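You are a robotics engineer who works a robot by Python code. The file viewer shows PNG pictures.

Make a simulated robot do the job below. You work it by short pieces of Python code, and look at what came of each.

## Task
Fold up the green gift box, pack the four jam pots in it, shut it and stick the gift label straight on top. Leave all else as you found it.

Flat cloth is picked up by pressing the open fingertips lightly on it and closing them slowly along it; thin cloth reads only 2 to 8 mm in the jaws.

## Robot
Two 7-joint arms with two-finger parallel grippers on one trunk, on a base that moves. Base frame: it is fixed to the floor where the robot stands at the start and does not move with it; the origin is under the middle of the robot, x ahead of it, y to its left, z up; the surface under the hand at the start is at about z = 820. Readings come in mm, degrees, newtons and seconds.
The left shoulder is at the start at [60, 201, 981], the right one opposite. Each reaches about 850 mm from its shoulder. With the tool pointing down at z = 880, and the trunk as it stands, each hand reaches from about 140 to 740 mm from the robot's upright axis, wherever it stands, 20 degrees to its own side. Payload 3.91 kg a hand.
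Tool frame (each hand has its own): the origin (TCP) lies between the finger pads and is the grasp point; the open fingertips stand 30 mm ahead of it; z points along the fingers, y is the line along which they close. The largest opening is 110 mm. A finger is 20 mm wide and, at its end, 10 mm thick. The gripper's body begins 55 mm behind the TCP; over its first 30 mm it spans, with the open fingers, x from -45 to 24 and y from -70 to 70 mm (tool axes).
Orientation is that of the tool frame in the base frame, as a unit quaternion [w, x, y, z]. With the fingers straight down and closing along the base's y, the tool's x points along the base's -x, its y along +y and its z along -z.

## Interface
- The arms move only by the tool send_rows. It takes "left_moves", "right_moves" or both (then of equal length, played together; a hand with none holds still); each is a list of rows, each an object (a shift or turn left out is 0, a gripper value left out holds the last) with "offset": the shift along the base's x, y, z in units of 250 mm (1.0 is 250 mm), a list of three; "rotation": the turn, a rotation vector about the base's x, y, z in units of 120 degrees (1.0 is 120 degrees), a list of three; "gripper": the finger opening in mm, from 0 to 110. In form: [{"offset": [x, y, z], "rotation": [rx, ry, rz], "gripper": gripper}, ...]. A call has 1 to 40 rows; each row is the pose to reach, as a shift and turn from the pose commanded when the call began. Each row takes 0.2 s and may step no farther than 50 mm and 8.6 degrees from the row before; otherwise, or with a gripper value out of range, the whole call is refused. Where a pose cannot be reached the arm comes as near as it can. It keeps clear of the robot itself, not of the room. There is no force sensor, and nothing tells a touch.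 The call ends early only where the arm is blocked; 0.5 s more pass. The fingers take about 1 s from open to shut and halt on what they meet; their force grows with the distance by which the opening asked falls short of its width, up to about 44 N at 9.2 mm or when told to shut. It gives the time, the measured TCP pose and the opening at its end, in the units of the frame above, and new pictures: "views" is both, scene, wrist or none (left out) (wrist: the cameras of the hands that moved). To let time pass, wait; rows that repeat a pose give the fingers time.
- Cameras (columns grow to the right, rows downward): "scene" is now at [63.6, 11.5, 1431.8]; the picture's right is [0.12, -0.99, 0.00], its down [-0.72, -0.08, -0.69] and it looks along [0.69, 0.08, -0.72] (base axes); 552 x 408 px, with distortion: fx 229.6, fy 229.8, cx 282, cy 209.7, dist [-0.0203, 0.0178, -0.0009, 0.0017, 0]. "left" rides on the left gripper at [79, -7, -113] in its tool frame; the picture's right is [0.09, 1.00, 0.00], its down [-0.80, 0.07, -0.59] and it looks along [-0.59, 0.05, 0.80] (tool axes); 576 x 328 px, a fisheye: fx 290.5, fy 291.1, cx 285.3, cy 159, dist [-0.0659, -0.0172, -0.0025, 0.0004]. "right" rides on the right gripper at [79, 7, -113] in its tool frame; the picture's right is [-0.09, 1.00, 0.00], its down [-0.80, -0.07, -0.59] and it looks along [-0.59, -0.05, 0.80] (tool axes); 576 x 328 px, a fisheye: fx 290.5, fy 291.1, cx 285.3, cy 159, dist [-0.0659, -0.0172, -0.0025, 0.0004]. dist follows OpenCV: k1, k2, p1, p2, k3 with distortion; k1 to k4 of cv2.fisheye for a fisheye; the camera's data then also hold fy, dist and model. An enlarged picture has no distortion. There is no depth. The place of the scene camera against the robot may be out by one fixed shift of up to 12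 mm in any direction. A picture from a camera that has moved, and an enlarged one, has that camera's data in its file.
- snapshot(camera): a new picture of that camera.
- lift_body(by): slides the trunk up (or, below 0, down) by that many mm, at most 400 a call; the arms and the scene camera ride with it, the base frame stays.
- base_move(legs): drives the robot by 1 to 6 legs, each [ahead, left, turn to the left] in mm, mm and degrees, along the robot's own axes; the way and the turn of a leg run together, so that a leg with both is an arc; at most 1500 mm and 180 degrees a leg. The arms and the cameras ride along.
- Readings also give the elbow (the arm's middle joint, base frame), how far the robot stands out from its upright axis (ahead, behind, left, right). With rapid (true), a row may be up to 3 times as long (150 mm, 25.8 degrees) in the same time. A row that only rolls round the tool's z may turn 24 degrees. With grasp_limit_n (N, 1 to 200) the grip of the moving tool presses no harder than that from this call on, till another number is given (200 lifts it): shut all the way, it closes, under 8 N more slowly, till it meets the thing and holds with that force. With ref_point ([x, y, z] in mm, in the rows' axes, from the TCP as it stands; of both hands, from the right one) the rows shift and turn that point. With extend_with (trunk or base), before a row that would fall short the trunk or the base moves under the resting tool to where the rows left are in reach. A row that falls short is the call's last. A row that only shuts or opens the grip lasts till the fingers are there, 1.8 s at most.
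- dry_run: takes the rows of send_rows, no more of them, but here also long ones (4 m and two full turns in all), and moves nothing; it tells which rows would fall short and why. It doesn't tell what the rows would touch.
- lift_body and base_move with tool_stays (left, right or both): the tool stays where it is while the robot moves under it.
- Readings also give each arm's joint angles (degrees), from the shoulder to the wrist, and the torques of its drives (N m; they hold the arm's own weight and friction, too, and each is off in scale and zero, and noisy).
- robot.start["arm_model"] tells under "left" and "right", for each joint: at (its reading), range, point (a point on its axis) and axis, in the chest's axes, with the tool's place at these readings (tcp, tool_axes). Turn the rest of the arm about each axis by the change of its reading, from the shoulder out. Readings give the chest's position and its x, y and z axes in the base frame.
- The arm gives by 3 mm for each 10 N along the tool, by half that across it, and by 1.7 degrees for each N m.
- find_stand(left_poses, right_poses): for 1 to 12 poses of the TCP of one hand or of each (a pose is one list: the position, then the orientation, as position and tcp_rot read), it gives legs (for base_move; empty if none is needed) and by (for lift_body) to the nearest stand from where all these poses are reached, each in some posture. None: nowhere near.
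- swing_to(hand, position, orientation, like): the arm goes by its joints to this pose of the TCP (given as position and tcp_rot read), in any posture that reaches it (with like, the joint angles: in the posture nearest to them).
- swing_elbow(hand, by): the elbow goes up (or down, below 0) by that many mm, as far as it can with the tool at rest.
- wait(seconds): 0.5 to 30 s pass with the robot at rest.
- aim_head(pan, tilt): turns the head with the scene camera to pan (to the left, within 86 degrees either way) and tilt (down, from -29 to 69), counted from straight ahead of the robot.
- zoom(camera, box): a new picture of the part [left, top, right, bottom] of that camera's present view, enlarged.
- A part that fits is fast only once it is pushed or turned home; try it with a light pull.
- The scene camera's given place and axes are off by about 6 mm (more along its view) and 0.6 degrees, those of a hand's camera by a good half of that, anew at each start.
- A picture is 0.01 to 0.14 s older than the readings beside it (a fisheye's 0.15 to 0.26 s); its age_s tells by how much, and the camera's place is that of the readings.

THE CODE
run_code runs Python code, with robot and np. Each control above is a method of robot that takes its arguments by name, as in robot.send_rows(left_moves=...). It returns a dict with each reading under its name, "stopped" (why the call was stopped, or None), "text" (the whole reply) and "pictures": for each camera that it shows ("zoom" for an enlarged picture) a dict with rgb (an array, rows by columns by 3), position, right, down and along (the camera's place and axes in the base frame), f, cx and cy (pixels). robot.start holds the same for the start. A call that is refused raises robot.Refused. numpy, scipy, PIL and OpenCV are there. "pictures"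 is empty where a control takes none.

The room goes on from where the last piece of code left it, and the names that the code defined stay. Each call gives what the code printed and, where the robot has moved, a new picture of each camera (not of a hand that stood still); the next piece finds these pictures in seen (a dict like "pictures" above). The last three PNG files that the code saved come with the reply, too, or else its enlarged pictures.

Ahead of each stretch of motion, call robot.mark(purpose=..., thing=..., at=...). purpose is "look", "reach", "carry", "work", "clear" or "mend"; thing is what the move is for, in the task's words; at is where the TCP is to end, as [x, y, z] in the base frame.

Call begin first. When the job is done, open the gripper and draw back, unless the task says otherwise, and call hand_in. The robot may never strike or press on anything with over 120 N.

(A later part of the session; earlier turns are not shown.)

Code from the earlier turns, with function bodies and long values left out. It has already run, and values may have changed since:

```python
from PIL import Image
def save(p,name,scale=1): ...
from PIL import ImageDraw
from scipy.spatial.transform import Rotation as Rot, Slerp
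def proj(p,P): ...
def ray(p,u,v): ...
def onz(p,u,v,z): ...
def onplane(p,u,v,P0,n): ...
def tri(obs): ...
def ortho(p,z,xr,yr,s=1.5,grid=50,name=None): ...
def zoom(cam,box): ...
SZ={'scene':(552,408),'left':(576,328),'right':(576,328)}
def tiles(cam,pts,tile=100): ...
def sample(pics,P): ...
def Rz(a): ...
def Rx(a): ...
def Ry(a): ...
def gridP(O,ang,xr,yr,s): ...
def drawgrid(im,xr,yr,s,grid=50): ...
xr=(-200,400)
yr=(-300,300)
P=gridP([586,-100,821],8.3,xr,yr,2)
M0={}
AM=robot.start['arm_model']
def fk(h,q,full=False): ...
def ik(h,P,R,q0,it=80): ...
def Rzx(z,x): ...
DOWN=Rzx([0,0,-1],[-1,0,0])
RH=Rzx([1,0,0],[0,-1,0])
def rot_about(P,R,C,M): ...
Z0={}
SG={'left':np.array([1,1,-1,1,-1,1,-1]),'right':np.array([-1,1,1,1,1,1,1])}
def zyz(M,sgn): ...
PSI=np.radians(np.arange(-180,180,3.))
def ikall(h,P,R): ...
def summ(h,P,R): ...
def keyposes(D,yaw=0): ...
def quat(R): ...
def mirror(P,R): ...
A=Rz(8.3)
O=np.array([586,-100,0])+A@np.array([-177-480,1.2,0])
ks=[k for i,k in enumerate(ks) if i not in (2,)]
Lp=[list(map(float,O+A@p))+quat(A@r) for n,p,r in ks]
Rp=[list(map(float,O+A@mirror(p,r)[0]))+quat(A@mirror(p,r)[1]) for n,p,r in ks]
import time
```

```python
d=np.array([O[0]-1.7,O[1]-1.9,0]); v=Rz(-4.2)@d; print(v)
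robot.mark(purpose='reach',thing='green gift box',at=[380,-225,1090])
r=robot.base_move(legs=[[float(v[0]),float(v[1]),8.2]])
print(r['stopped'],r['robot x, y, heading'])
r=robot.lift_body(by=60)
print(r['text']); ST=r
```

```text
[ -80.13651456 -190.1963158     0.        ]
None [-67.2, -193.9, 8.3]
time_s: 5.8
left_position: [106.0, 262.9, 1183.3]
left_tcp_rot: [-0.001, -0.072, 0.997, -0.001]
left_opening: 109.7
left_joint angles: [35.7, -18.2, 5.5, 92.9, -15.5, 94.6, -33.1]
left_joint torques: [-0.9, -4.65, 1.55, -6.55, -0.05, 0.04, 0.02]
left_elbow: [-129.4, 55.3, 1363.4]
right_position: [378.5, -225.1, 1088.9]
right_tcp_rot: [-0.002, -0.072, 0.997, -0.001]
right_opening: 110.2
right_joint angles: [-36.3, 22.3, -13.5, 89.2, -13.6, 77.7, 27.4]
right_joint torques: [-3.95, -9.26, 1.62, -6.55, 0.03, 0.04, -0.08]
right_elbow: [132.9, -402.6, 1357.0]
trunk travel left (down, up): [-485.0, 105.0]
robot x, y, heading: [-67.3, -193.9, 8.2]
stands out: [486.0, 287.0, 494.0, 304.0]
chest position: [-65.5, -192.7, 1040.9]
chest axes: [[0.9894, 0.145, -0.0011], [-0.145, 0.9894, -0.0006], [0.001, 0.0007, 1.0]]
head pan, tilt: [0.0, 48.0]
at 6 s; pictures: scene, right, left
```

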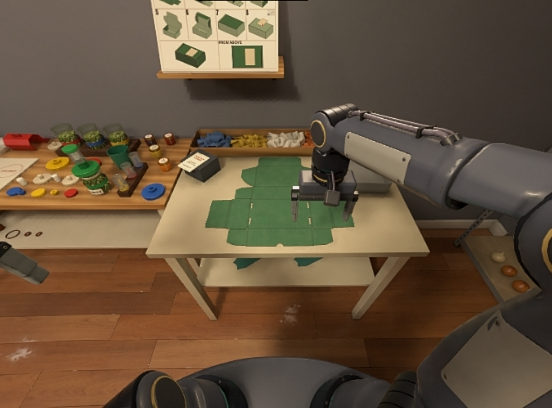

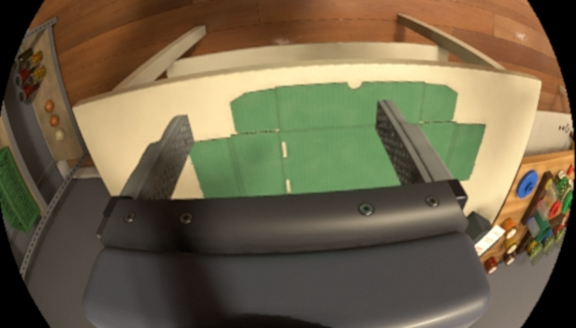

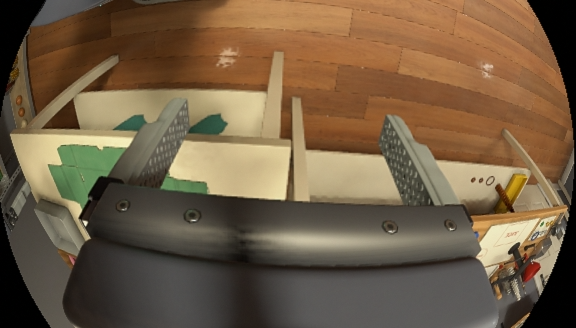

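```python
M1={}
for cam,n in (('scene','a'),('right','b'),('left','c')):
    b,t=tiles(cam,P[::20,::20],tile=90 if cam=='scene' else 120); M1[cam]=[b]+t; print(cam,len(t))
    drawgrid(sample(M1[cam],P),xr,yr,2).save(n+'.png')
ST1=ST
```

```text
scene 6
right 16
left 6
at 6 s; pictures: a.png, b.png, c.png
```

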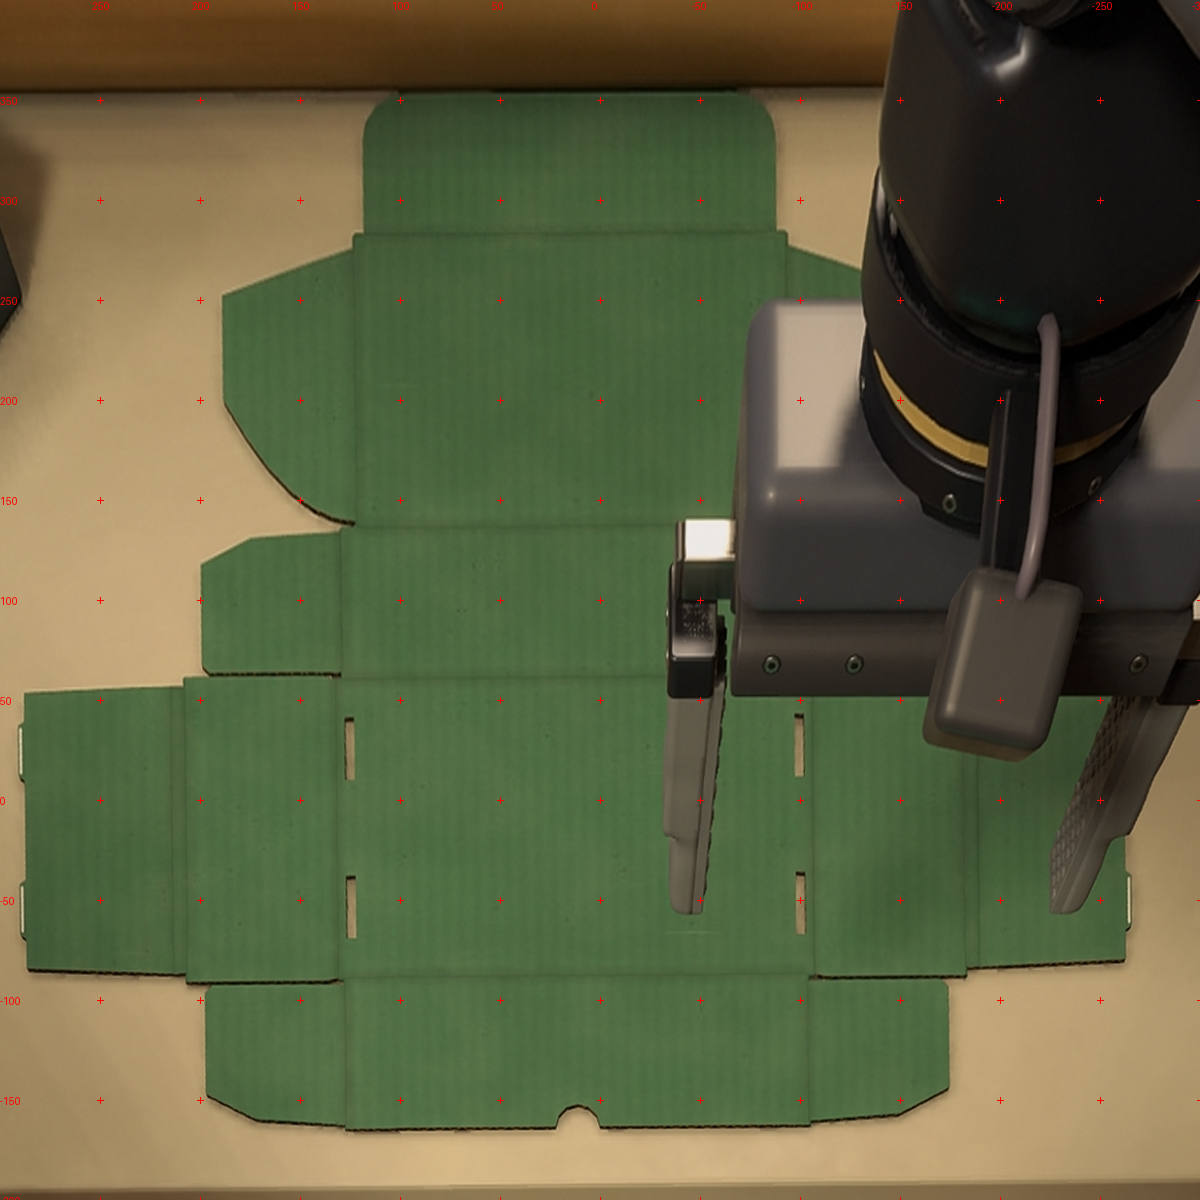

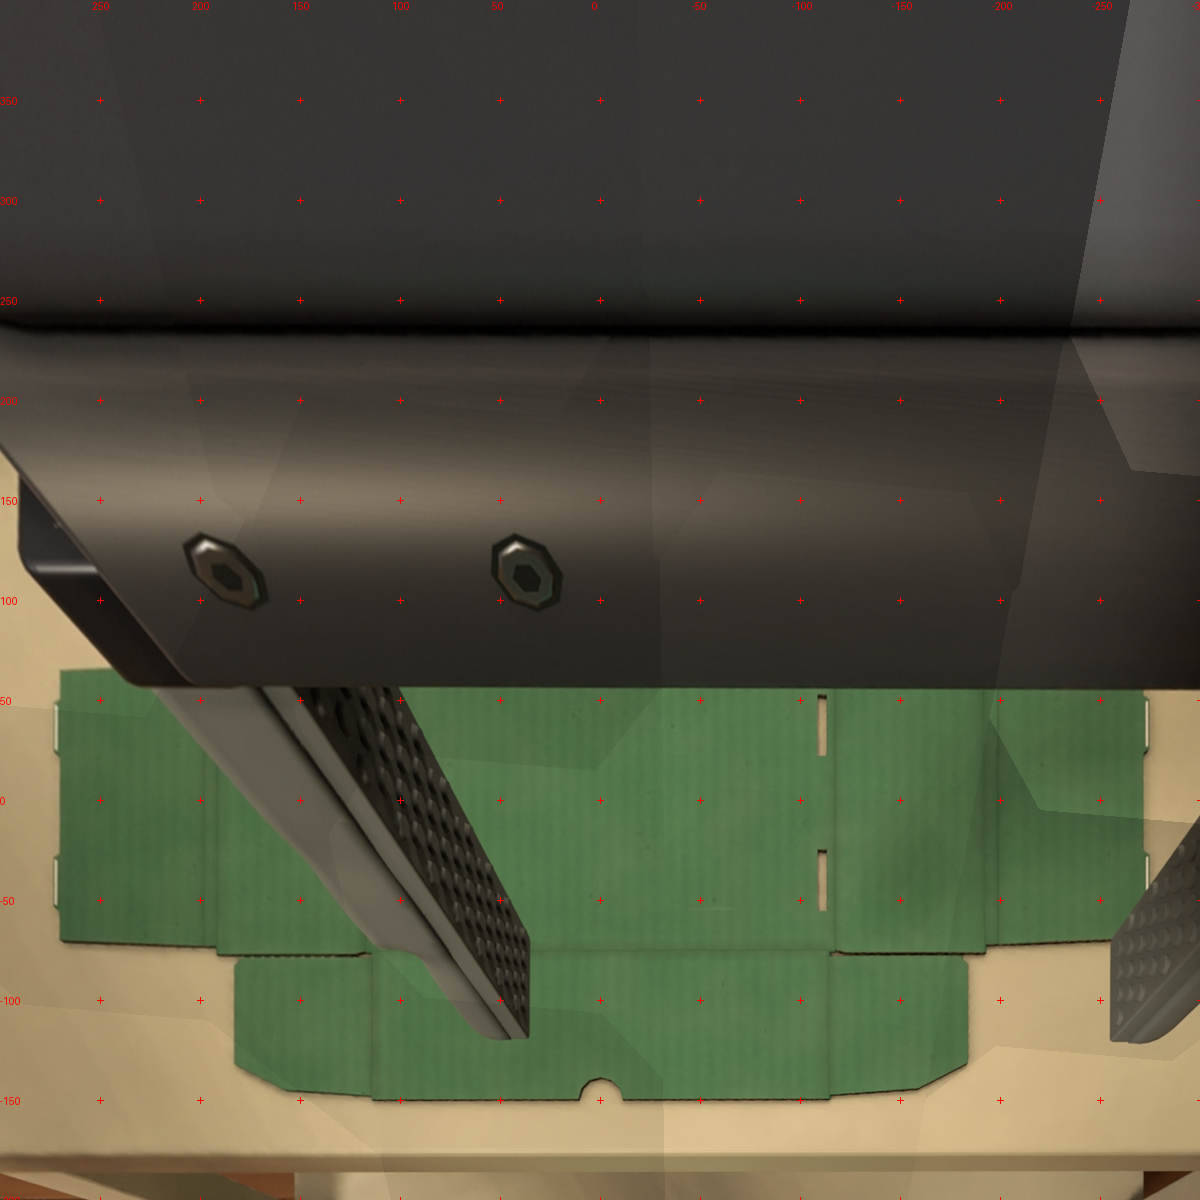

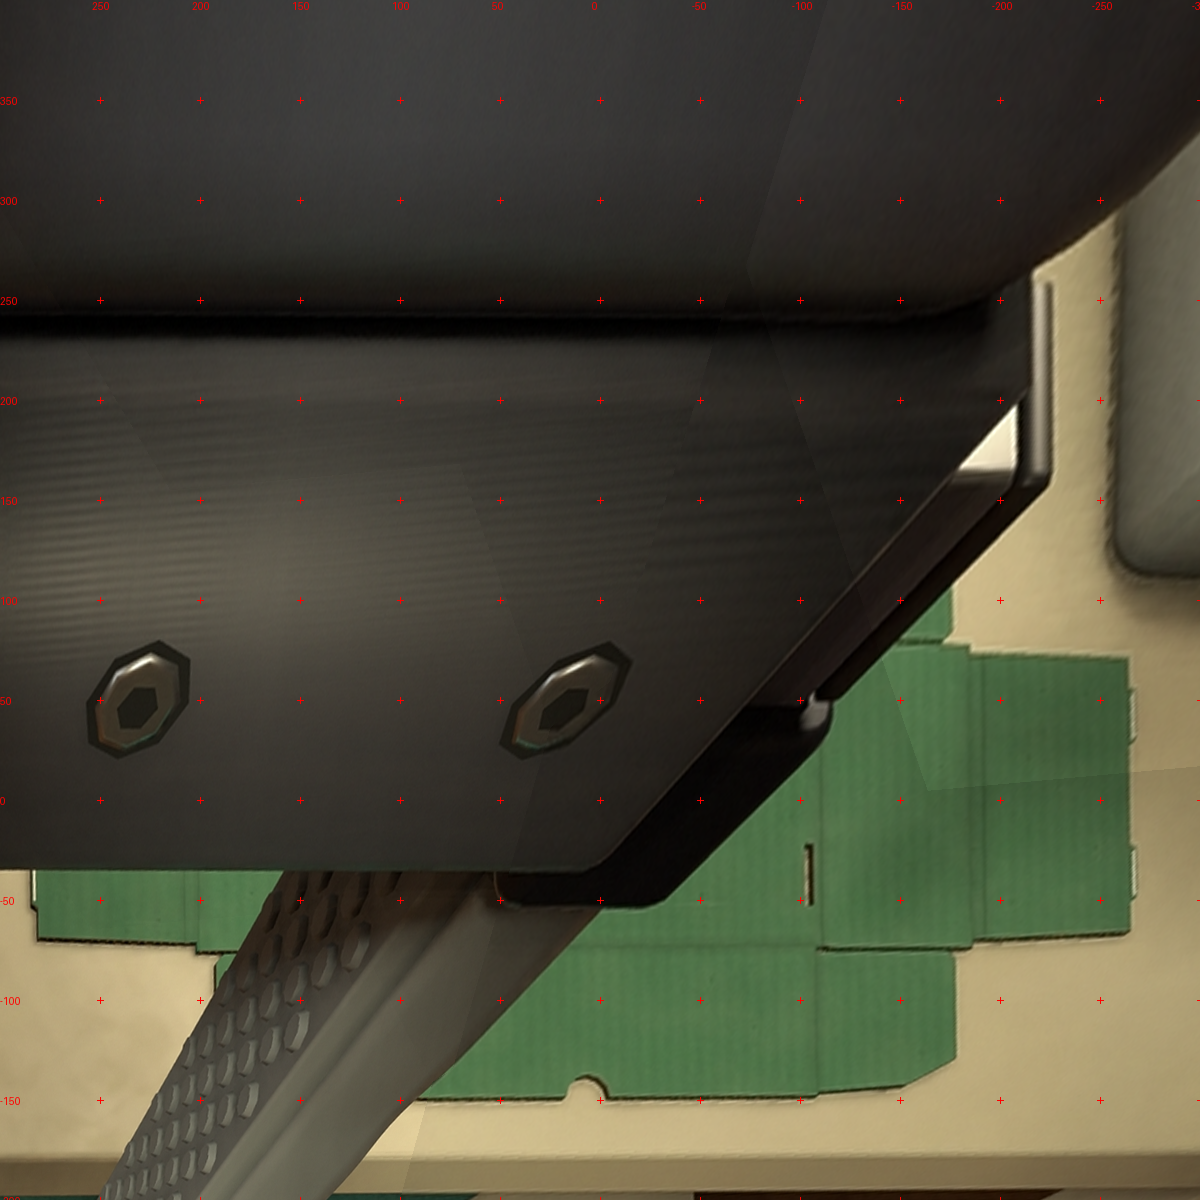

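```python
ANG=8.35; A=Rz(ANG)
OW=np.array([586,-100,820.])+Rz(8.3)@np.array([-177,1.5,0])
def w2b(p,R=None): 
    return OW+np.asarray(p,float)@A.T if R is None else (OW+A@np.asarray(p,float),A@R)
def b2w(p,R=None):
    return (np.asarray(p,float)-OW)@A if R is None else (A.T@(np.asarray(p,float)-OW),A.T@R)
def q2R(q): return Rot.from_quat([q[1],q[2],q[3],q[0]]).as_matrix()
def meas(h,r=None):
    r=r or ST; return b2w(r[h+'_position'],q2R(r[h+'_tcp_rot']))
CMD={}; GR={'left':110.,'right':110.}
def resync(hs=('left','right')):
    for h in hs: CMD[h]=meas(h)
resync()
def dense(h,wps,start=None,g0=None,smooth=0):
    # wps: list of (p,R,g); None keeps the last
    p,R=start or CMD[h]; g=GR[h] if g0 is None else g0
    Ps=[p];Rs=[R];Gs=[g]
    for w in wps:
        p2=p if w[0] is None else np.array(w[0],float); R2=R if w[1] is None else w[1]; g2=g if len(w)<3 or w[2] is None else w[2]
        rv=Rot.from_matrix(R2@R.T).as_rotvec(); n=max(1,int(np.ceil(max(np.linalg.norm(p2-p)/2,np.degrees(np.linalg.norm(rv))/0.5))))
        for i in range(1,n+1):
            t=i/n; Ps.append(p+(p2-p)*t); Rs.append(Rot.from_rotvec(rv*t).as_matrix()@R); Gs.append(g+(g2-g)*t)
        p,R,g=p2,R2,g2
    Ps=np.array(Ps)
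    if smooth and len(Ps)>3:
        Q=Ps.copy()
        for i in range(len(Ps)):
            k=min(smooth,i,len(Ps)-1-i); Q[i]=Ps[i-k:i+k+1].mean(0)
        Ps=Q
    return Ps,Rot.from_matrix(np.array(Rs)),np.array(Gs)
def cost(D,v,w):
    Ps,Rs,Gs=D
    c=np.maximum(np.linalg.norm(np.diff(Ps,axis=0),axis=1)/v,np.degrees((Rs[1:]*Rs[:-1].inv()).magnitude())/w)
    return np.r_[0,np.cumsum(np.maximum(c,1e-6))]
def resample(D,c,n):
    Ps,Rs,Gs=D; t=np.linspace(0,c[-1],n+1)[1:]; t[-1]=c[-1]
    R=Slerp(c,Rs)(t).as_matrix()
    return [(np.array([np.interp(x,c,Ps[:,k]) for k in range(3)]),R[i],float(np.interp(x,c,Gs))) for i,x in enumerate(t)]
def plan(left=None,right=None,v=40,w=8,smooth=0,nmin=1,start=None):
    Ds={h:dense(h,wp,smooth=smooth,start=(start[h][-1][:2] if start and h in start else None),g0=(start[h][-1][2] if start and h in start else None)) for h,wp in (('left',left),('right',right)) if wp}
    cs={h:cost(D,v,w) for h,D in Ds.items()}
    n=max(nmin,int(np.ceil(max(c[-1] for c in cs.values())-1e-3)))
    new={h:resample(Ds[h],cs[h],n) for h in Ds}
    if not start: return new
    m=len(next(iter(start.values()))); out={}
    for h in set(start)|set(new):
        a=start.get(h) or [(CMD[h][0],CMD[h][1],GR[h])]*m
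        out[h]=a+(new.get(h) or [a[-1]]*n)
    return out
def torows(h,seq):
    p0,R0=CMD[h]; rows=[]; prev=np.zeros(3)
    for p,R,g in seq:
        rv=Rot.from_matrix(R@R0.T).as_rotvec(); n=np.linalg.norm(rv)
        if n>1e-6:
            alt=rv*(1-2*np.pi/n)
            if np.linalg.norm(alt-prev)<np.linalg.norm(rv-prev): rv=alt
        prev=rv
        rows.append({'offset':[float(x) for x in A@(p-p0)/250],'rotation':[float(x) for x in np.degrees(A@rv)/120],'gripper':float(np.clip(g,0,110))})
    return rows
def dry(pl,step=1):
    n=len(next(iter(pl.values()))); step=max(step,int(np.ceil(n/40))); idx=list(range(n-1,-1,-step))[::-1]
    r=robot.dry_run(**{h+'_moves':torows(h,[s[i] for i in idx]) for h,s in pl.items()}); print('dry',n,'rows/',step,':',r['text']); return r
def status():
    for h in ('left','right'):
        p,R=meas(h); print(h,'W',np.round(p,1),'err',np.round(p-CMD[h][0],1),'roterr',np.round(np.degrees(Rot.from_matrix(R@CMD[h][1].T).as_rotvec()),1),'open',ST[h+'_opening'],'q',np.round(ST[h+'_joint angles']).astype(int).tolist(),'tq',ST[h+'_joint torques'])
def go(pl,purpose=None,thing=None,quiet=False,**kw):
    global ST
    if purpose:
        h=kw.pop('hand',None) or ('right' if 'right' in pl else 'left'); robot.mark(purpose=purpose,thing=thing,at=[round(float(x),1) for x in w2b(pl[h][-1][0])])
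    n=len(next(iter(pl.values()))); k=int(np.ceil(n/40)); m=int(np.ceil(n/k))
    for i in range(0,n,m):
        ST=robot.send_rows(**{h+'_moves':torows(h,s[i:i+m]) for h,s in pl.items()},**kw)
        if ST['stopped']:
            print('STOPPED',ST['stopped']); print(ST['text']); status(); resync(list(pl)); return False
        for h,s in pl.items():
            e=s[i:i+m][-1]; CMD[h]=(e[0],e[1]); GR[h]=e[2]
    if not quiet: print('t',ST['time_s'],'chest',ST['chest position']); status()
    return True
RHL=RH; RHR=mirror(np.zeros(3),RH)[1]
status()
pl=plan(left=[([-130,230,200],Rzx([1,0,-1],[-.5,-1,-.5]),80),([-110,150,1],RHL,44)],right=[([170,0,62],DOWN,110)],smooth=30)
dry(pl)
dry(plan(right=[([170,0,62],DOWN,110)]))
```

```text
left W [-245.2  427.1  363.3] err [0. 0. 0.] roterr [0. 0. 0.] open 109.7 q [36, -18, 6, 93, -16, 95, -33] tq [-0.9, -4.65, 1.55, -6.55, -0.05, 0.04, 0.02]
right W [-46.5 -95.3 268.9] err [0. 0. 0.] roterr [0. 0. 0.] open 110.2 q [-36, 22, -14, 89, -14, 78, 27] tq [-3.95, -9.26, 1.62, -6.55, 0.03, 0.04, -0.08]
dry 16 rows/ 1 : left hand would fall short: row 10, 11, 12, 13, 14, 15, 16 (row 10: joint 4 at its end (1 is at the shoulder); short by 4.0 mm and 1.0 degrees; the last pose is in reach with the trunk moved by 100.0 mm; with extend_with the robot looks for a place from which the rows are in reach)
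dry 8 rows/ 1 : every row is in reach
at 6 s; pictures: scene
```

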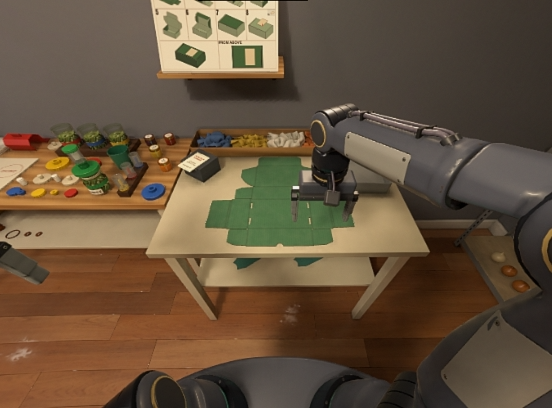

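```python
def tilt(a,R=None): return Ry(a)@(RHL if R is None else R)   # a=0 horizontal forward, 90 down
def arc(P0,R0,C,axisf,a0,a1,g=None,shift=(0,0,0),n=None):
    n=n or max(2,int(abs(a1-a0)/3)); out=[]
    for t in np.linspace(0,1,n+1)[1:]:
        p,r=rot_about(np.array(P0,float),R0,C,axisf(a0+(a1-a0)*t)); out.append((p+np.array(shift)*t,r,g))
    return out
def mir(wps): return [((None if w[0] is None else np.array(w[0],float)*[1,-1,1]),(None if w[1] is None else mirror(np.zeros(3),w[1])[1]))+tuple(w[2:]) for w in wps]
def slerpR(Ra,Rb,t): return Rot.from_rotvec(Rot.from_matrix(Rb@Ra.T).as_rotvec()*t).as_matrix()@Ra
appL=[([-40,260,190],slerpR(DOWN,RHL,.45),80),([-50,180,70],slerpR(DOWN,RHL,.8),55),([-85,150,1],RHL,44)]
pl=plan(left=appL,smooth=30); dry(pl)
e=np.array([-37,150,1.])
fold=[(e,RHL,0)]+arc(e,RHL,[37,0,1],Ry,0,120,shift=(-74,0,0))
p,r=rot_about(e-[74,0,0],RHL,[-37,0,1],Ry(90))
fold+=[(p,r,0)]+arc(p,r,[-37,115,0],Rz,0,-120)
pl2=plan(left=fold,start=pl); dry(pl2)
```

```text
dry 17 rows/ 1 : left hand would fall short: row 16, 17 (row 16: the arm would meet the robot's body; short by 24.0 mm and 7.0 degrees; the last pose is in reach with the trunk moved by -100.0 mm; with extend_with the robot looks for a place from which the rows are in reach)
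dry 52 rows/ 2 : left hand would fall short: row 8, 9, 11, 12, 13, 14, 15, 16, 17, 18, 19, 20, 21, 22, 23, 24, 25, 26 (row 8: the arm would meet the robot's body; short by 25.0 mm and 7.0 degrees; another posture of the arm reaches the last pose; with extend_with the robot looks for a place from which the rows are in reach)
at 6 s; pictures: scene
```

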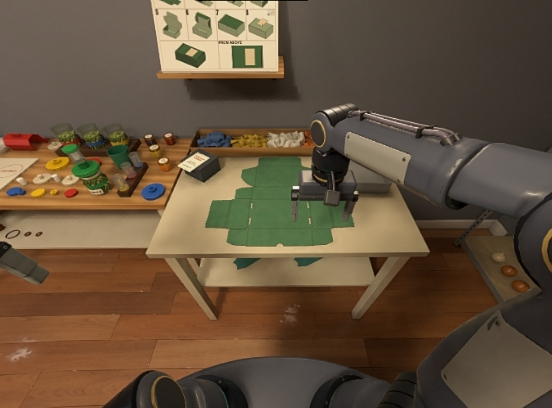

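```python
import re
def dq(pl,step=1):
    n=len(next(iter(pl.values()))); step=max(step,int(np.ceil(n/40))); idx=list(range(n-1,-1,-step))[::-1]
    t=robot.dry_run(**{h+'_moves':torows(h,[s[i] for i in idx]) for h,s in pl.items()})['text']
    if 'every row' in t: return 'OK'
    return '%d rows: '%len(idx)+' || '.join(m[0]+' r'+m[1].split(',')[0]+'..'+m[1].split(',')[-1].strip()+' '+m[2] for m in re.findall(r'(\w+) hand would fall short: row ([\d, ]+) \(row \d+: ([^;]*;[^;)]*)',t))
def frontplan(yaw,dx,dz,pre=45):
    R=Rz(-yaw)@RHL; s=np.array([dx,0,dz]); e=np.array([-37,150,1.])+s
    ap=[(np.array([-40,280,190])+s,slerpR(DOWN,R,.45),80),(np.array([-50,200,70])+s,slerpR(DOWN,R,.8),55),(e-pre*R[:,2],R,44)]
    pl=plan(left=ap,smooth=30)
    fold=[(e,R,0)]+arc(e,R,s+[37,0,1],Ry,0,120,shift=(-74,0,0))
    p,r=rot_about(e-[74,0,0],R,s+[-37,0,1],Ry(90))
    fold+=[(p,r,0)]+arc(p,r,s+[-37,115,0],Rz,0,-120)
    return pl,plan(left=fold,start=pl)
for yaw in (0,15,30):
    for dx,dz in ((0,0),(40,0),(0,60),(0,-80)):
        a,b=frontplan(yaw,dx,dz); print(yaw,dx,dz,dq(a),'  ##  ',dq(b))
```

```text
0 0 0 16 rows: left r15..16 the arm would meet the robot's body; short by 23.0 mm and 6.0 degrees   ##   26 rows: left r8..26 the arm would meet the robot's body; short by 24.0 mm and 7.0 degrees
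0 40 0 OK   ##   26 rows: left r11..26 joint 5, 7 at its end (1 is at the shoulder); short by 18.0 mm and 17.0 degrees
0 0 60 16 rows: left r16..16 the arm would meet the robot's body; short by 20.0 mm and 5.0 degrees   ##   26 rows: left r10..26 joint 5, 7 at its end (1 is at the shoulder); short by 5.0 mm and 3.0 degrees
0 0 -80 18 rows: left r16..18 the arm would meet the robot's body; short by 8.0 mm and 2.0 degrees   ##   27 rows: left r9..27 the arm would meet the robot's body; short by 36.0 mm and 10.0 degrees
15 0 0 16 rows: left r15..16 the arm would meet the robot's body; short by 6.0 mm and 2.0 degrees   ##   26 rows: left r8..11 the arm would meet the robot's body; short by 6.0 mm and 2.0 degrees
15 40 0 OK   ##   OK
15 0 60 15 rows: left r15..15 the arm would meet the robot's body; short by 15.0 mm and 4.0 degrees   ##   25 rows: left r10..10 joint 5 at its end (1 is at the shoulder); short by 16.0 mm and 15.0 degrees
15 0 -80 17 rows: left r16..17 the arm would meet the robot's body; short by 6.0 mm and 2.0 degrees   ##   26 rows: left r8..12 the arm would meet the robot's body; short by 5.0 mm and 1.0 degrees
30 0 0 OK   ##   OK
30 40 0 OK   ##   OK
30 0 60 OK   ##   OK
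30 0 -80 OK   ##   OK
at 6 s; pictures: scene
```

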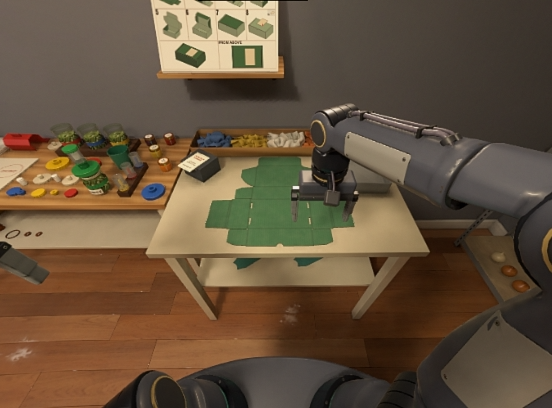

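```python
YAW=28; RY=Rz(-YAW)@RHL
eL=np.array([-37,162,1.])
ap=[([-40,280,190],slerpR(DOWN,RY,.45),80),([-50,215,70],slerpR(DOWN,RY,.8),55),(eL-58*RY[:,2],RY,44)]
pl=plan(left=ap,right=[([120,-30,150],DOWN,110),([165,0,58],DOWN,110)],smooth=30)
print(dq(pl))
go(pl,'reach','green gift box')
```

```text
OK
t 10.0 chest [-65.3, -191.4, 1041.5]
left W [-9.030e+01  1.884e+02  1.000e-01] err [-2.1 -0.8 -0.9] roterr [0.1 0.4 0.1] open 44.2 q [59, 71, 12, 130, 106, 74, -131] tq [-3.49, -11.82, 2.5, 4.11, -1.09, 0.54, 0.06]
right W [164.8   0.4  57.9] err [-0.2  0.4 -0.1] roterr [-0.1  0.1 -0.1] open 110.2 q [-22, 76, -11, 35, -9, 76, 22] tq [-7.23, -20.02, 0.81, -6.44, 0.04, 0.06, -0.05]
at 10 s; pictures: scene, right, left
```

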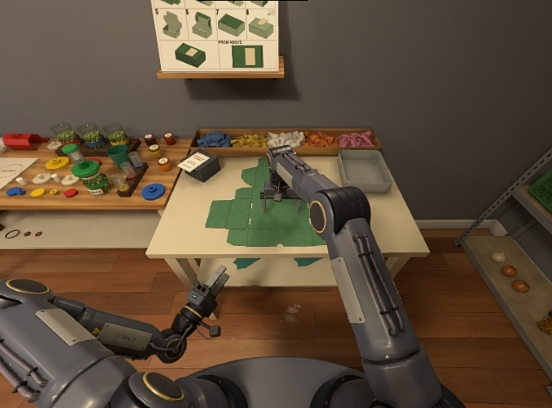

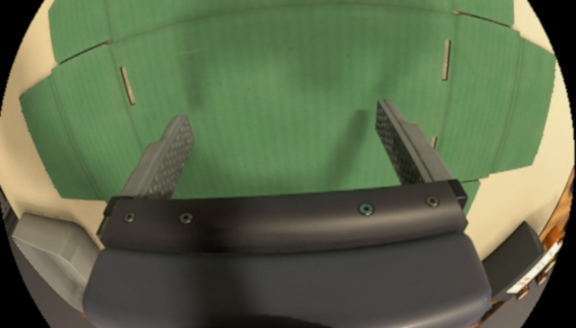

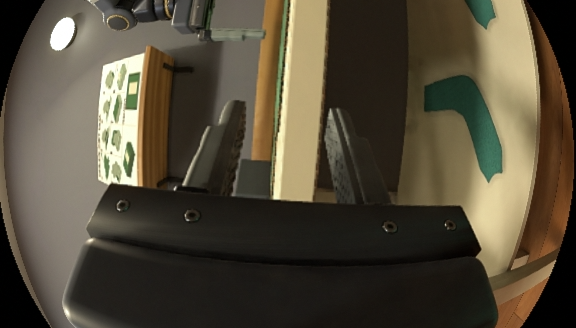

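```python
np.set_printoptions(suppress=True,precision=2,linewidth=160)
M2={}
b,t=tiles('right',P[::20,::20],tile=170); M2['right']=[b]+t
drawgrid(sample(M2['right'],P),xr,yr,2).save('a.png')
zl=zoom('left',[190,0,370,210]); save(zl,'b.png',2); print(zl['rgb'].shape,b2w(zl['position']))
ST2=ST
def overlay(p,lines,name,scale=2,col=(255,0,0)):
    I=Image.fromarray(p['rgb']); I=I.resize((I.width*scale,I.height*scale),Image.LANCZOS); d=ImageDraw.Draw(I)
    for L in lines:
        c=col
        if isinstance(L,tuple): L,c=L
        L=np.array(L,float); pts=np.concatenate([np.linspace(L[i],L[i+1],12) for i in range(len(L)-1)])
        uv=(proj(p,w2b(pts))+.5)*scale-.5
        for i in range(len(uv)-1):
            if np.abs(uv[i:i+2]).max()<5000: d.line([tuple(uv[i]),tuple(uv[i+1])],fill=c)
    I.save(name)
overlay(zl,[[[0,-300,0],[0,300,0]],[[0,-300,-25],[0,300,-25]],[[27,-115,2],[27,115,2]]],'b.png')
```

```text
(576, 576, 3) [-226.11  171.62    8.  ]
at 10 s; pictures: a.png, b.png
```

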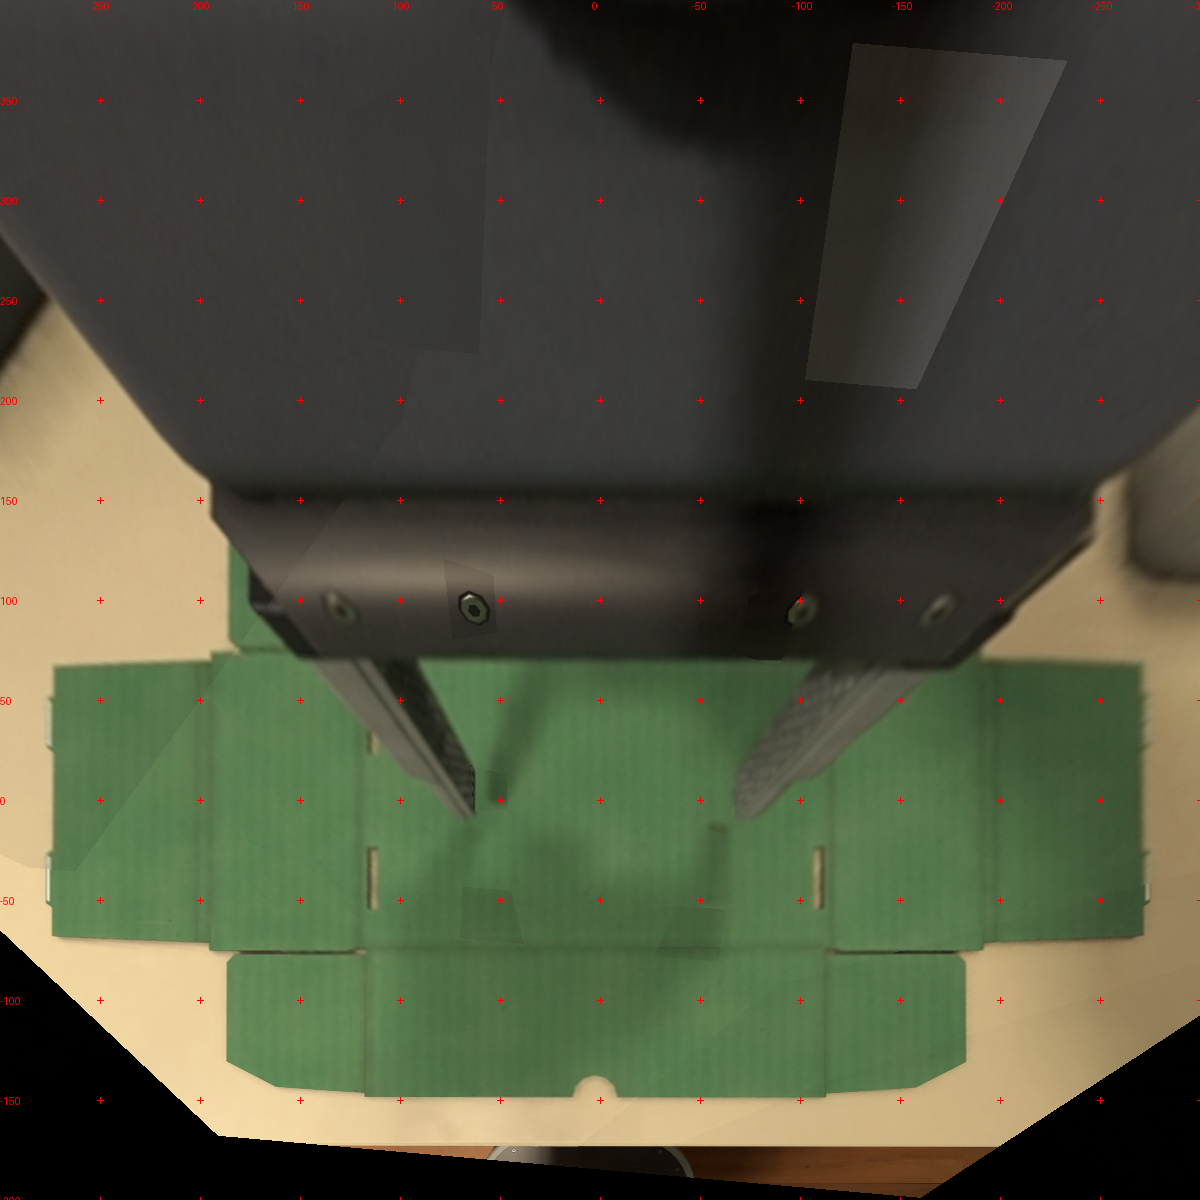

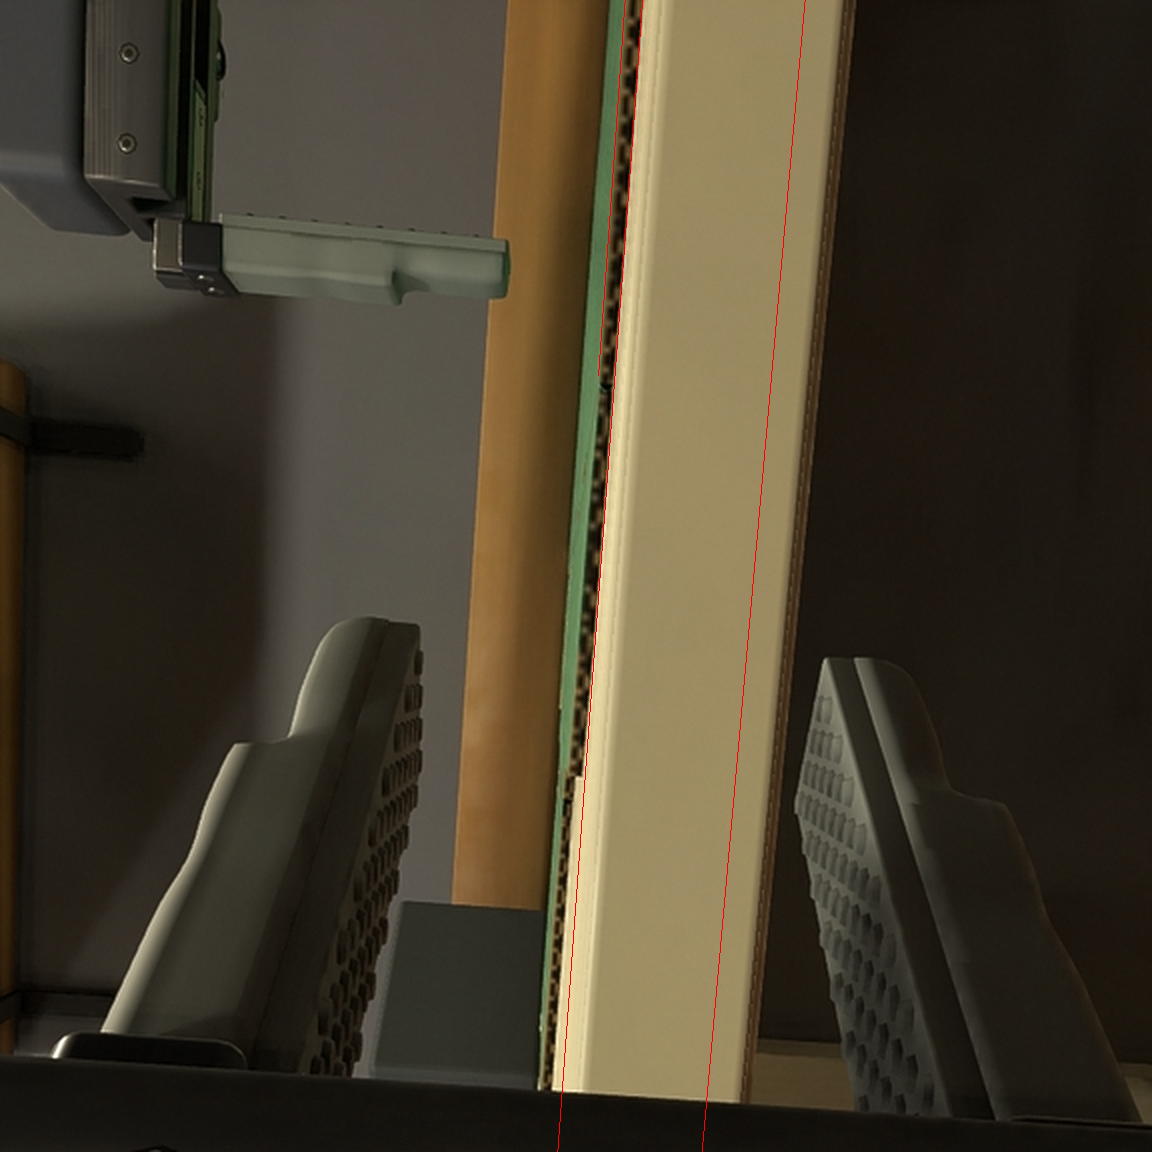

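```python
def toolpts(h,pts,r=None):
    p,R=meas(h,r); return np.array(pts,float)@R.T+p
g=ST['left_opening']/2
for pt in ([10,-g,30],[10,g,30],[-10,-g,30],[-10,g,30]):
    print(pt,proj(zl,w2b(toolpts('left',[pt])))*2+.5)
g=ST['right_opening']/2
for pt in ([10,g,30],[-10,g+10,30],[10,g,-55],[10,g,30+28]):
    print(pt,proj(zl,w2b(toolpts('right',[pt])))*2+.5)
print(zl['f'])
zr=zoom('right',[140,60,440,200]); 
overlay(zr,[toolpts('right',[[10,s*g,-30],[10,s*g,30],[-10,s*g,30],[-10,s*g,-30]]) for s in (1,-1)],'a.png')
z=zoom('scene',[245,160,325,220])
overlay(z,[toolpts('right',[[10,s*g,-30],[10,s*g,30],[10,s*(g+10),30]]) for s in (1,-1)],'b.png'); zsR=z
z=zoom('scene',[175,255,255,345]); g=ST['left_opening']/2
overlay(z,[toolpts('left',[[10,s*(g+10),-30],[10,s*(g+10),30],[-10,s*(g+10),30],[-10,s*(g+10),-30]]) for s in (1,-1)],'c.png'); zsL=z
```

```text
[10, -22.1, 30] [[423.03 629.6 ]]
[10, 22.1, 30] [[808.2  660.49]]
[-10, -22.1, 30] [[421.97 780.18]]
[-10, 22.1, 30] [[780.08 806.83]]
[10, 55.1, 30] [[497.94 243.48]]
[-10, 65.1, 30] [[498.21 304.7 ]]
[10, 55.1, -55] [[170.78 212.86]]
[10, 55.1, 58] [[603.79 253.39]]
679.1
at 10 s; pictures: a.png, b.png, c.png
```

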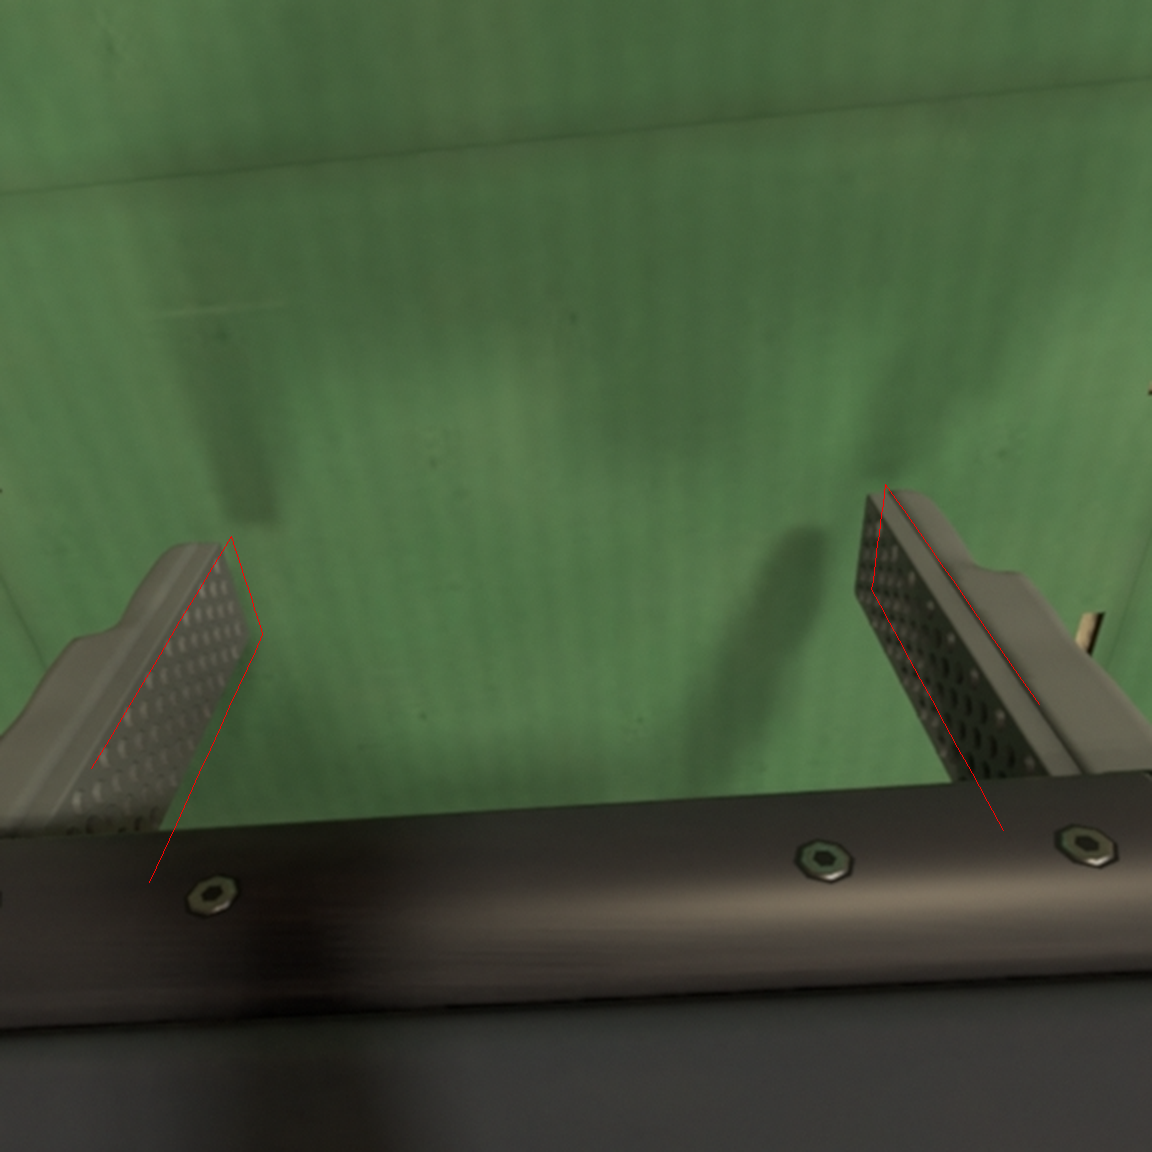

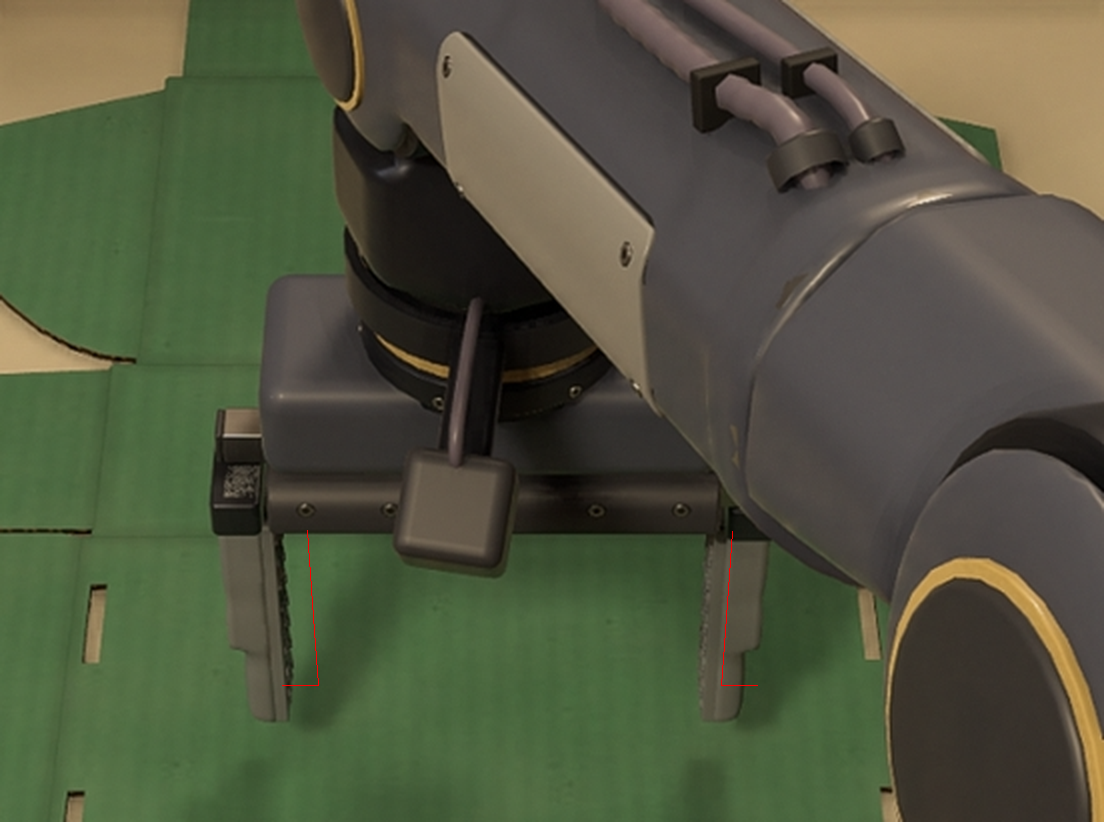

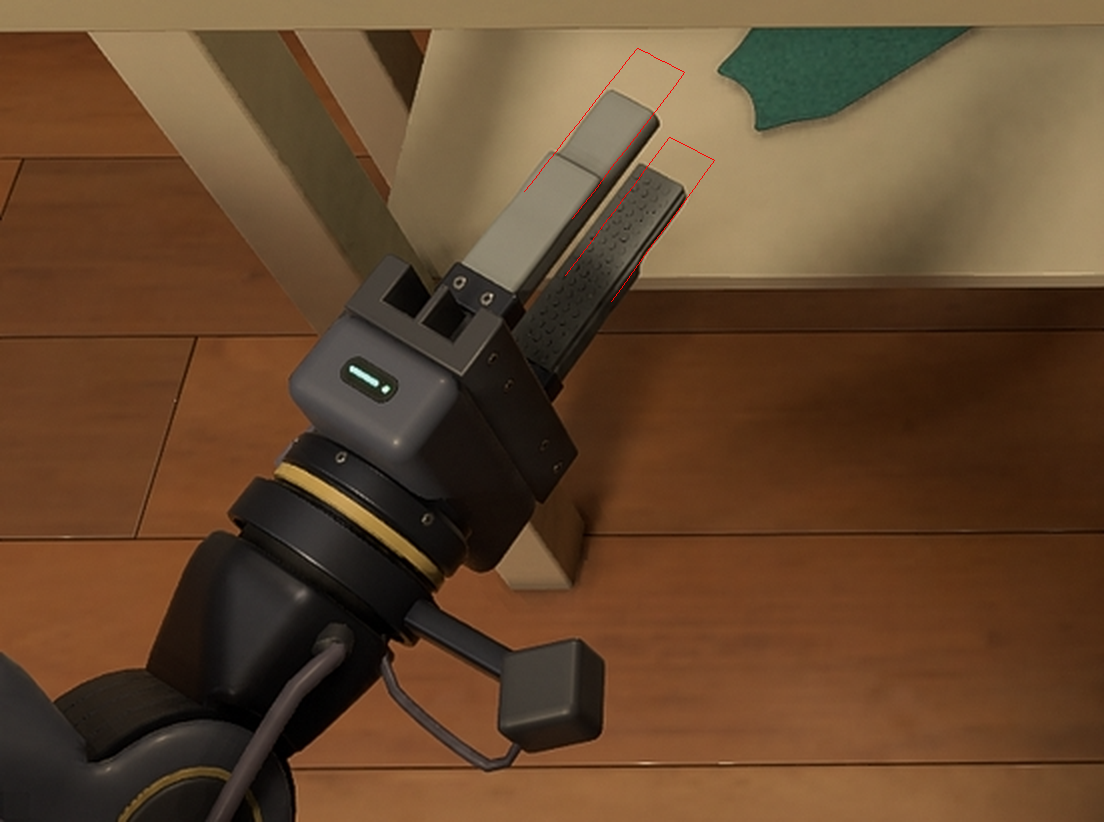

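```python
from scipy.optimize import least_squares
def Rb(p): return np.stack([p['right'],p['down'],p['along']],1)
def mos(u,v): return np.array([586,-100,821.])+Rz(8.3)@np.array([400-v/2,300-u/2,0])
obs=[]  # cam, base pic, direction, kind, data, sigma(rad)
def addm(cam,M,d):
    b=M[cam][0]
    for k,uv in d.items():
        v=mos(*uv)-b['position']; obs.append((cam,b,v/np.linalg.norm(v),'F',k))
addm('scene',M0,{1:(27,968),-1:(1126,959),3:(345,1128),-3:(809,1124),5:(24,693),-5:(1124,683),7:(353,234)})
addm('right',M0,{1:(55,940),-1:(1143,937),3:(368,1100),-3:(827,1099),5:(55,670)})
addm('left',M0,{-1:(1131,939),3:(358,1104),-5:(1130,672)})
addm('scene',M1,{1:(28,968),-1:(1126,960),3:(346,1129),-3:(810,1125),5:(25,693),7:(354,234),-7:(786,231)})
addm('right',M1,{1:(60,940),3:(373,1100),-3:(830,1099),5:(60,670)})
addm('left',M1,{1:(38,938),-1:(1130,931),-3:(817,1096),-5:(1129,658)})
addm('right',M2,{1:(52,936),-1:(1144,935),3:(365,1096),-3:(826,1097),5:(53,667),-5:(1143,663)})
bs={c:robot.snapshot(camera=c)['pictures'][c] for c in SZ}
def addt(cam,z,uv,h,sx,sy):
    obs.append((cam,bs[cam],ray(z,(uv[0]-.5)/2,(uv[1]-.5)/2),'T',(h,sx,sy,ST)))
addt('right',zr,(218,544),'right',1,-1);addt('right',zr,(248,638),'right',-1,-1);addt('right',zr,(868,496),'right',1,1);addt('right',zr,(855,594),'right',-1,1)
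addt('left',zl,(419,624),'left',1,-1);addt('left',zl,(824,658),'left',1,1);addt('left',zl,(795,808),'left',-1,1);addt('left',zl,(508,240),'right',1,1)
addt('scene',zsR,(288,720),'right',1,1);addt('scene',zsR,(702,719),'right',1,-1);addt('scene',zsL,(640,164),'left',-1,1);addt('scene',zsL,(686,189),'left',1,1)
for uv in ((624,5),(599,370)): obs.append(('left',bs['left'],ray(zl,uv[0]/2,uv[1]/2),'E',0))
CI={'scene':0,'left':6,'right':12}
def resid(x):
    c=x[18:22]; d=x[22:28]; ft=x[28:31]; out=[]
    F={1:(-d[0],d[1]),5:(d[0],d[1]),3:(-d[2],d[3]),7:(d[4],d[5])}
    for cam,b,v,k,dat in obs:
        e=x[CI[cam]:CI[cam]+6]; B=Rb(b); o=b['position']+B@e[:3]; v2=B@Rot.from_rotvec(np.radians(e[3:])).as_matrix()@B.T@v
        if k=='F':
            f=F[abs(dat)]; X=w2b(c[:3]+Rz(c[3])@np.array([f[0],f[1]*np.sign(dat),0]))
        elif k=='T':
            h,sx,sy,st=dat; X=w2b(toolpts(h,[[sx*ft[0],sy*(st[h+'_opening']/2+ft[1]),ft[2]]],st)[0])
        else:
            ow=b2w(o); vw=A.T@v2; t=(c[0]-d[2]-ow[0])/vw[0]; out.append((ow[2]+t*vw[2]-c[2])/.5); continue
        out+=list(np.cross(X-o,v2)/(0.3+0.0008*np.linalg.norm(X-o)))
    out+=list(x[0:3]/10)+list(x[3:6]/.6)+list(x[6:9]/3)+list(x[9:12]/.35)+list(x[12:15]/3)+list(x[15:18]/.35)+list((ft-[10,0.3,30])/.7)
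    return np.array(out)
x0=np.r_[np.zeros(18),[175,0,1,0],[68,272,148,115,292,109],[10,0,30]]
s=least_squares(resid,x0); x=s.x; sd=np.sqrt(np.diag(np.linalg.inv(s.jac.T@s.jac)))
print(np.sqrt(np.mean(s.fun**2)),np.abs(s.fun).max()); print(x[:18].reshape(3,6)); print(x[18:]); print(sd[18:])
CAL={c:x[i:i+6] for c,i in CI.items()}
```

```text
0.5719973578230922 2.97134362990413
[[  4.06 -12.4   13.46  -0.17   0.15   0.06]
 [  0.34   0.46   3.88   0.16  -0.38  -0.19]
 [  1.46  -1.24  -3.45  -0.24   0.44  -0.11]]
[174.95   4.15   3.23   0.32  67.78 272.6  148.45 114.91 293.3  107.08   9.81   0.63  29.74]
[0.42 0.35 0.41 0.08 0.22 0.42 0.34 0.26 1.98 0.7  0.18 0.19 0.39]
at 10 s; pictures: none, as the robot has not moved
```

```python
def fix(p,b,cam):
    e=CAL[cam]; B=Rb(b); M=B@Rot.from_rotvec(np.radians(e[3:])).as_matrix()@B.T
    q=dict(p); q['position']=np.array(p['position'])+B@e[:3]
    for k in ('right','down','along'): q[k]=M@np.array(p[k])
    return q
def snap(cam):
    b=robot.snapshot(camera=cam)['pictures'][cam]; return fix(b,b,cam)
def cz(cam,box):
    b=robot.snapshot(camera=cam)['pictures'][cam]; return fix(zoom(cam,box),b,cam)
def look(cam,pts,pad=6):
    b=snap(cam); uv=proj(b,w2b(np.array(pts,float))); W,H=SZ[cam]
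    box=[max(0,uv[:,0].min()-pad),max(0,uv[:,1].min()-pad),min(W,uv[:,0].max()+pad),min(H,uv[:,1].max()+pad)]
    return cz(cam,box)
def topview(cam,z,xr,yr,name,s=2,tile=None):
    Pw=gridP([0,0,z],0,xr,yr,s); Pb=w2b(Pw)
    b,t=tiles(cam,Pb[::20,::20],tile=tile or (90 if cam=='scene' else 100)); pics=[fix(p,b,cam) for p in [b]+t]
    drawgrid(sample(pics,Pb),xr,yr,s).save(name); return pics
pl=plan(right=[([170,4,38],DOWN,110)],v=20); pl=plan(right=[([170,4,30.5],DOWN,110)],v=4,start=pl)
go(pl,'reach','green gift box')
```

```text
t 11.0 chest [-65.7, -191.4, 1041.7]
left W [-90.6 188.1   0.5] err [-2.4 -1.1 -0.5] roterr [0.1 0.4 0.1] open 44.2 q [59, 71, 12, 130, 106, 74, -131] tq [-3.71, -11.21, 2.5, 4.0, -1.0, 0.57, 0.0]
right W [169.1   3.7  32.4] err [-0.9 -0.3  1.9] roterr [0. 0. 0.] open 110.1 q [-21, 79, -11, 33, -9, 75, 22] tq [-6.08, -16.8, 0.43, -5.01, -0.06, -0.31, -0.03]
at 11 s; pictures: scene, right
```

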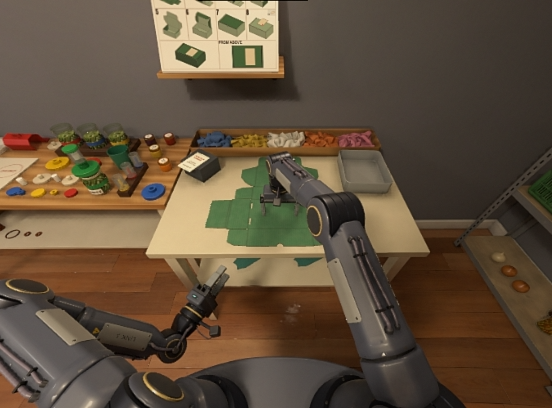

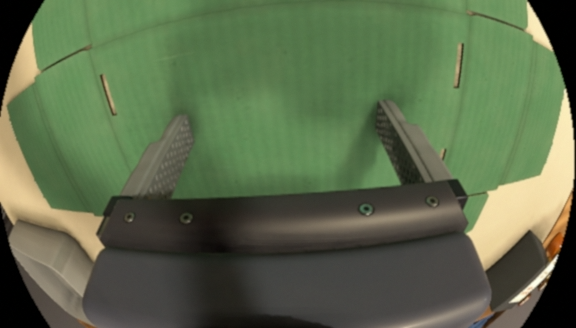

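```python
pl=plan(right=[([97,0,30.3],Rz(-0.3)@DOWN,110)],v=12)
go(pl,'work','green gift box')
topview('scene',2.5,(-120,480),(-300,300),'a.png');
```

```text
t 12.9 chest [-65.6, -191.5, 1041.5]
left W [-88.9 187.5  -0.3] err [-0.6 -1.8 -1.3] roterr [0.1 0.4 0.1] open 44.2 q [59, 71, 12, 130, 106, 73, -131] tq [-3.5, -11.77, 2.5, 4.04, -1.0, 0.56, 0.03]
right W [94.6 -1.5 33. ] err [-2.4 -1.5  2.7] roterr [ 0.1 -0.2  0.2] open 110.1 q [-26, 65, -12, 64, -10, 58, 26] tq [-5.59, -14.17, 1.67, -2.52, 0.28, 0.51, -0.06]
at 13 s; pictures: scene, right, a.png
```

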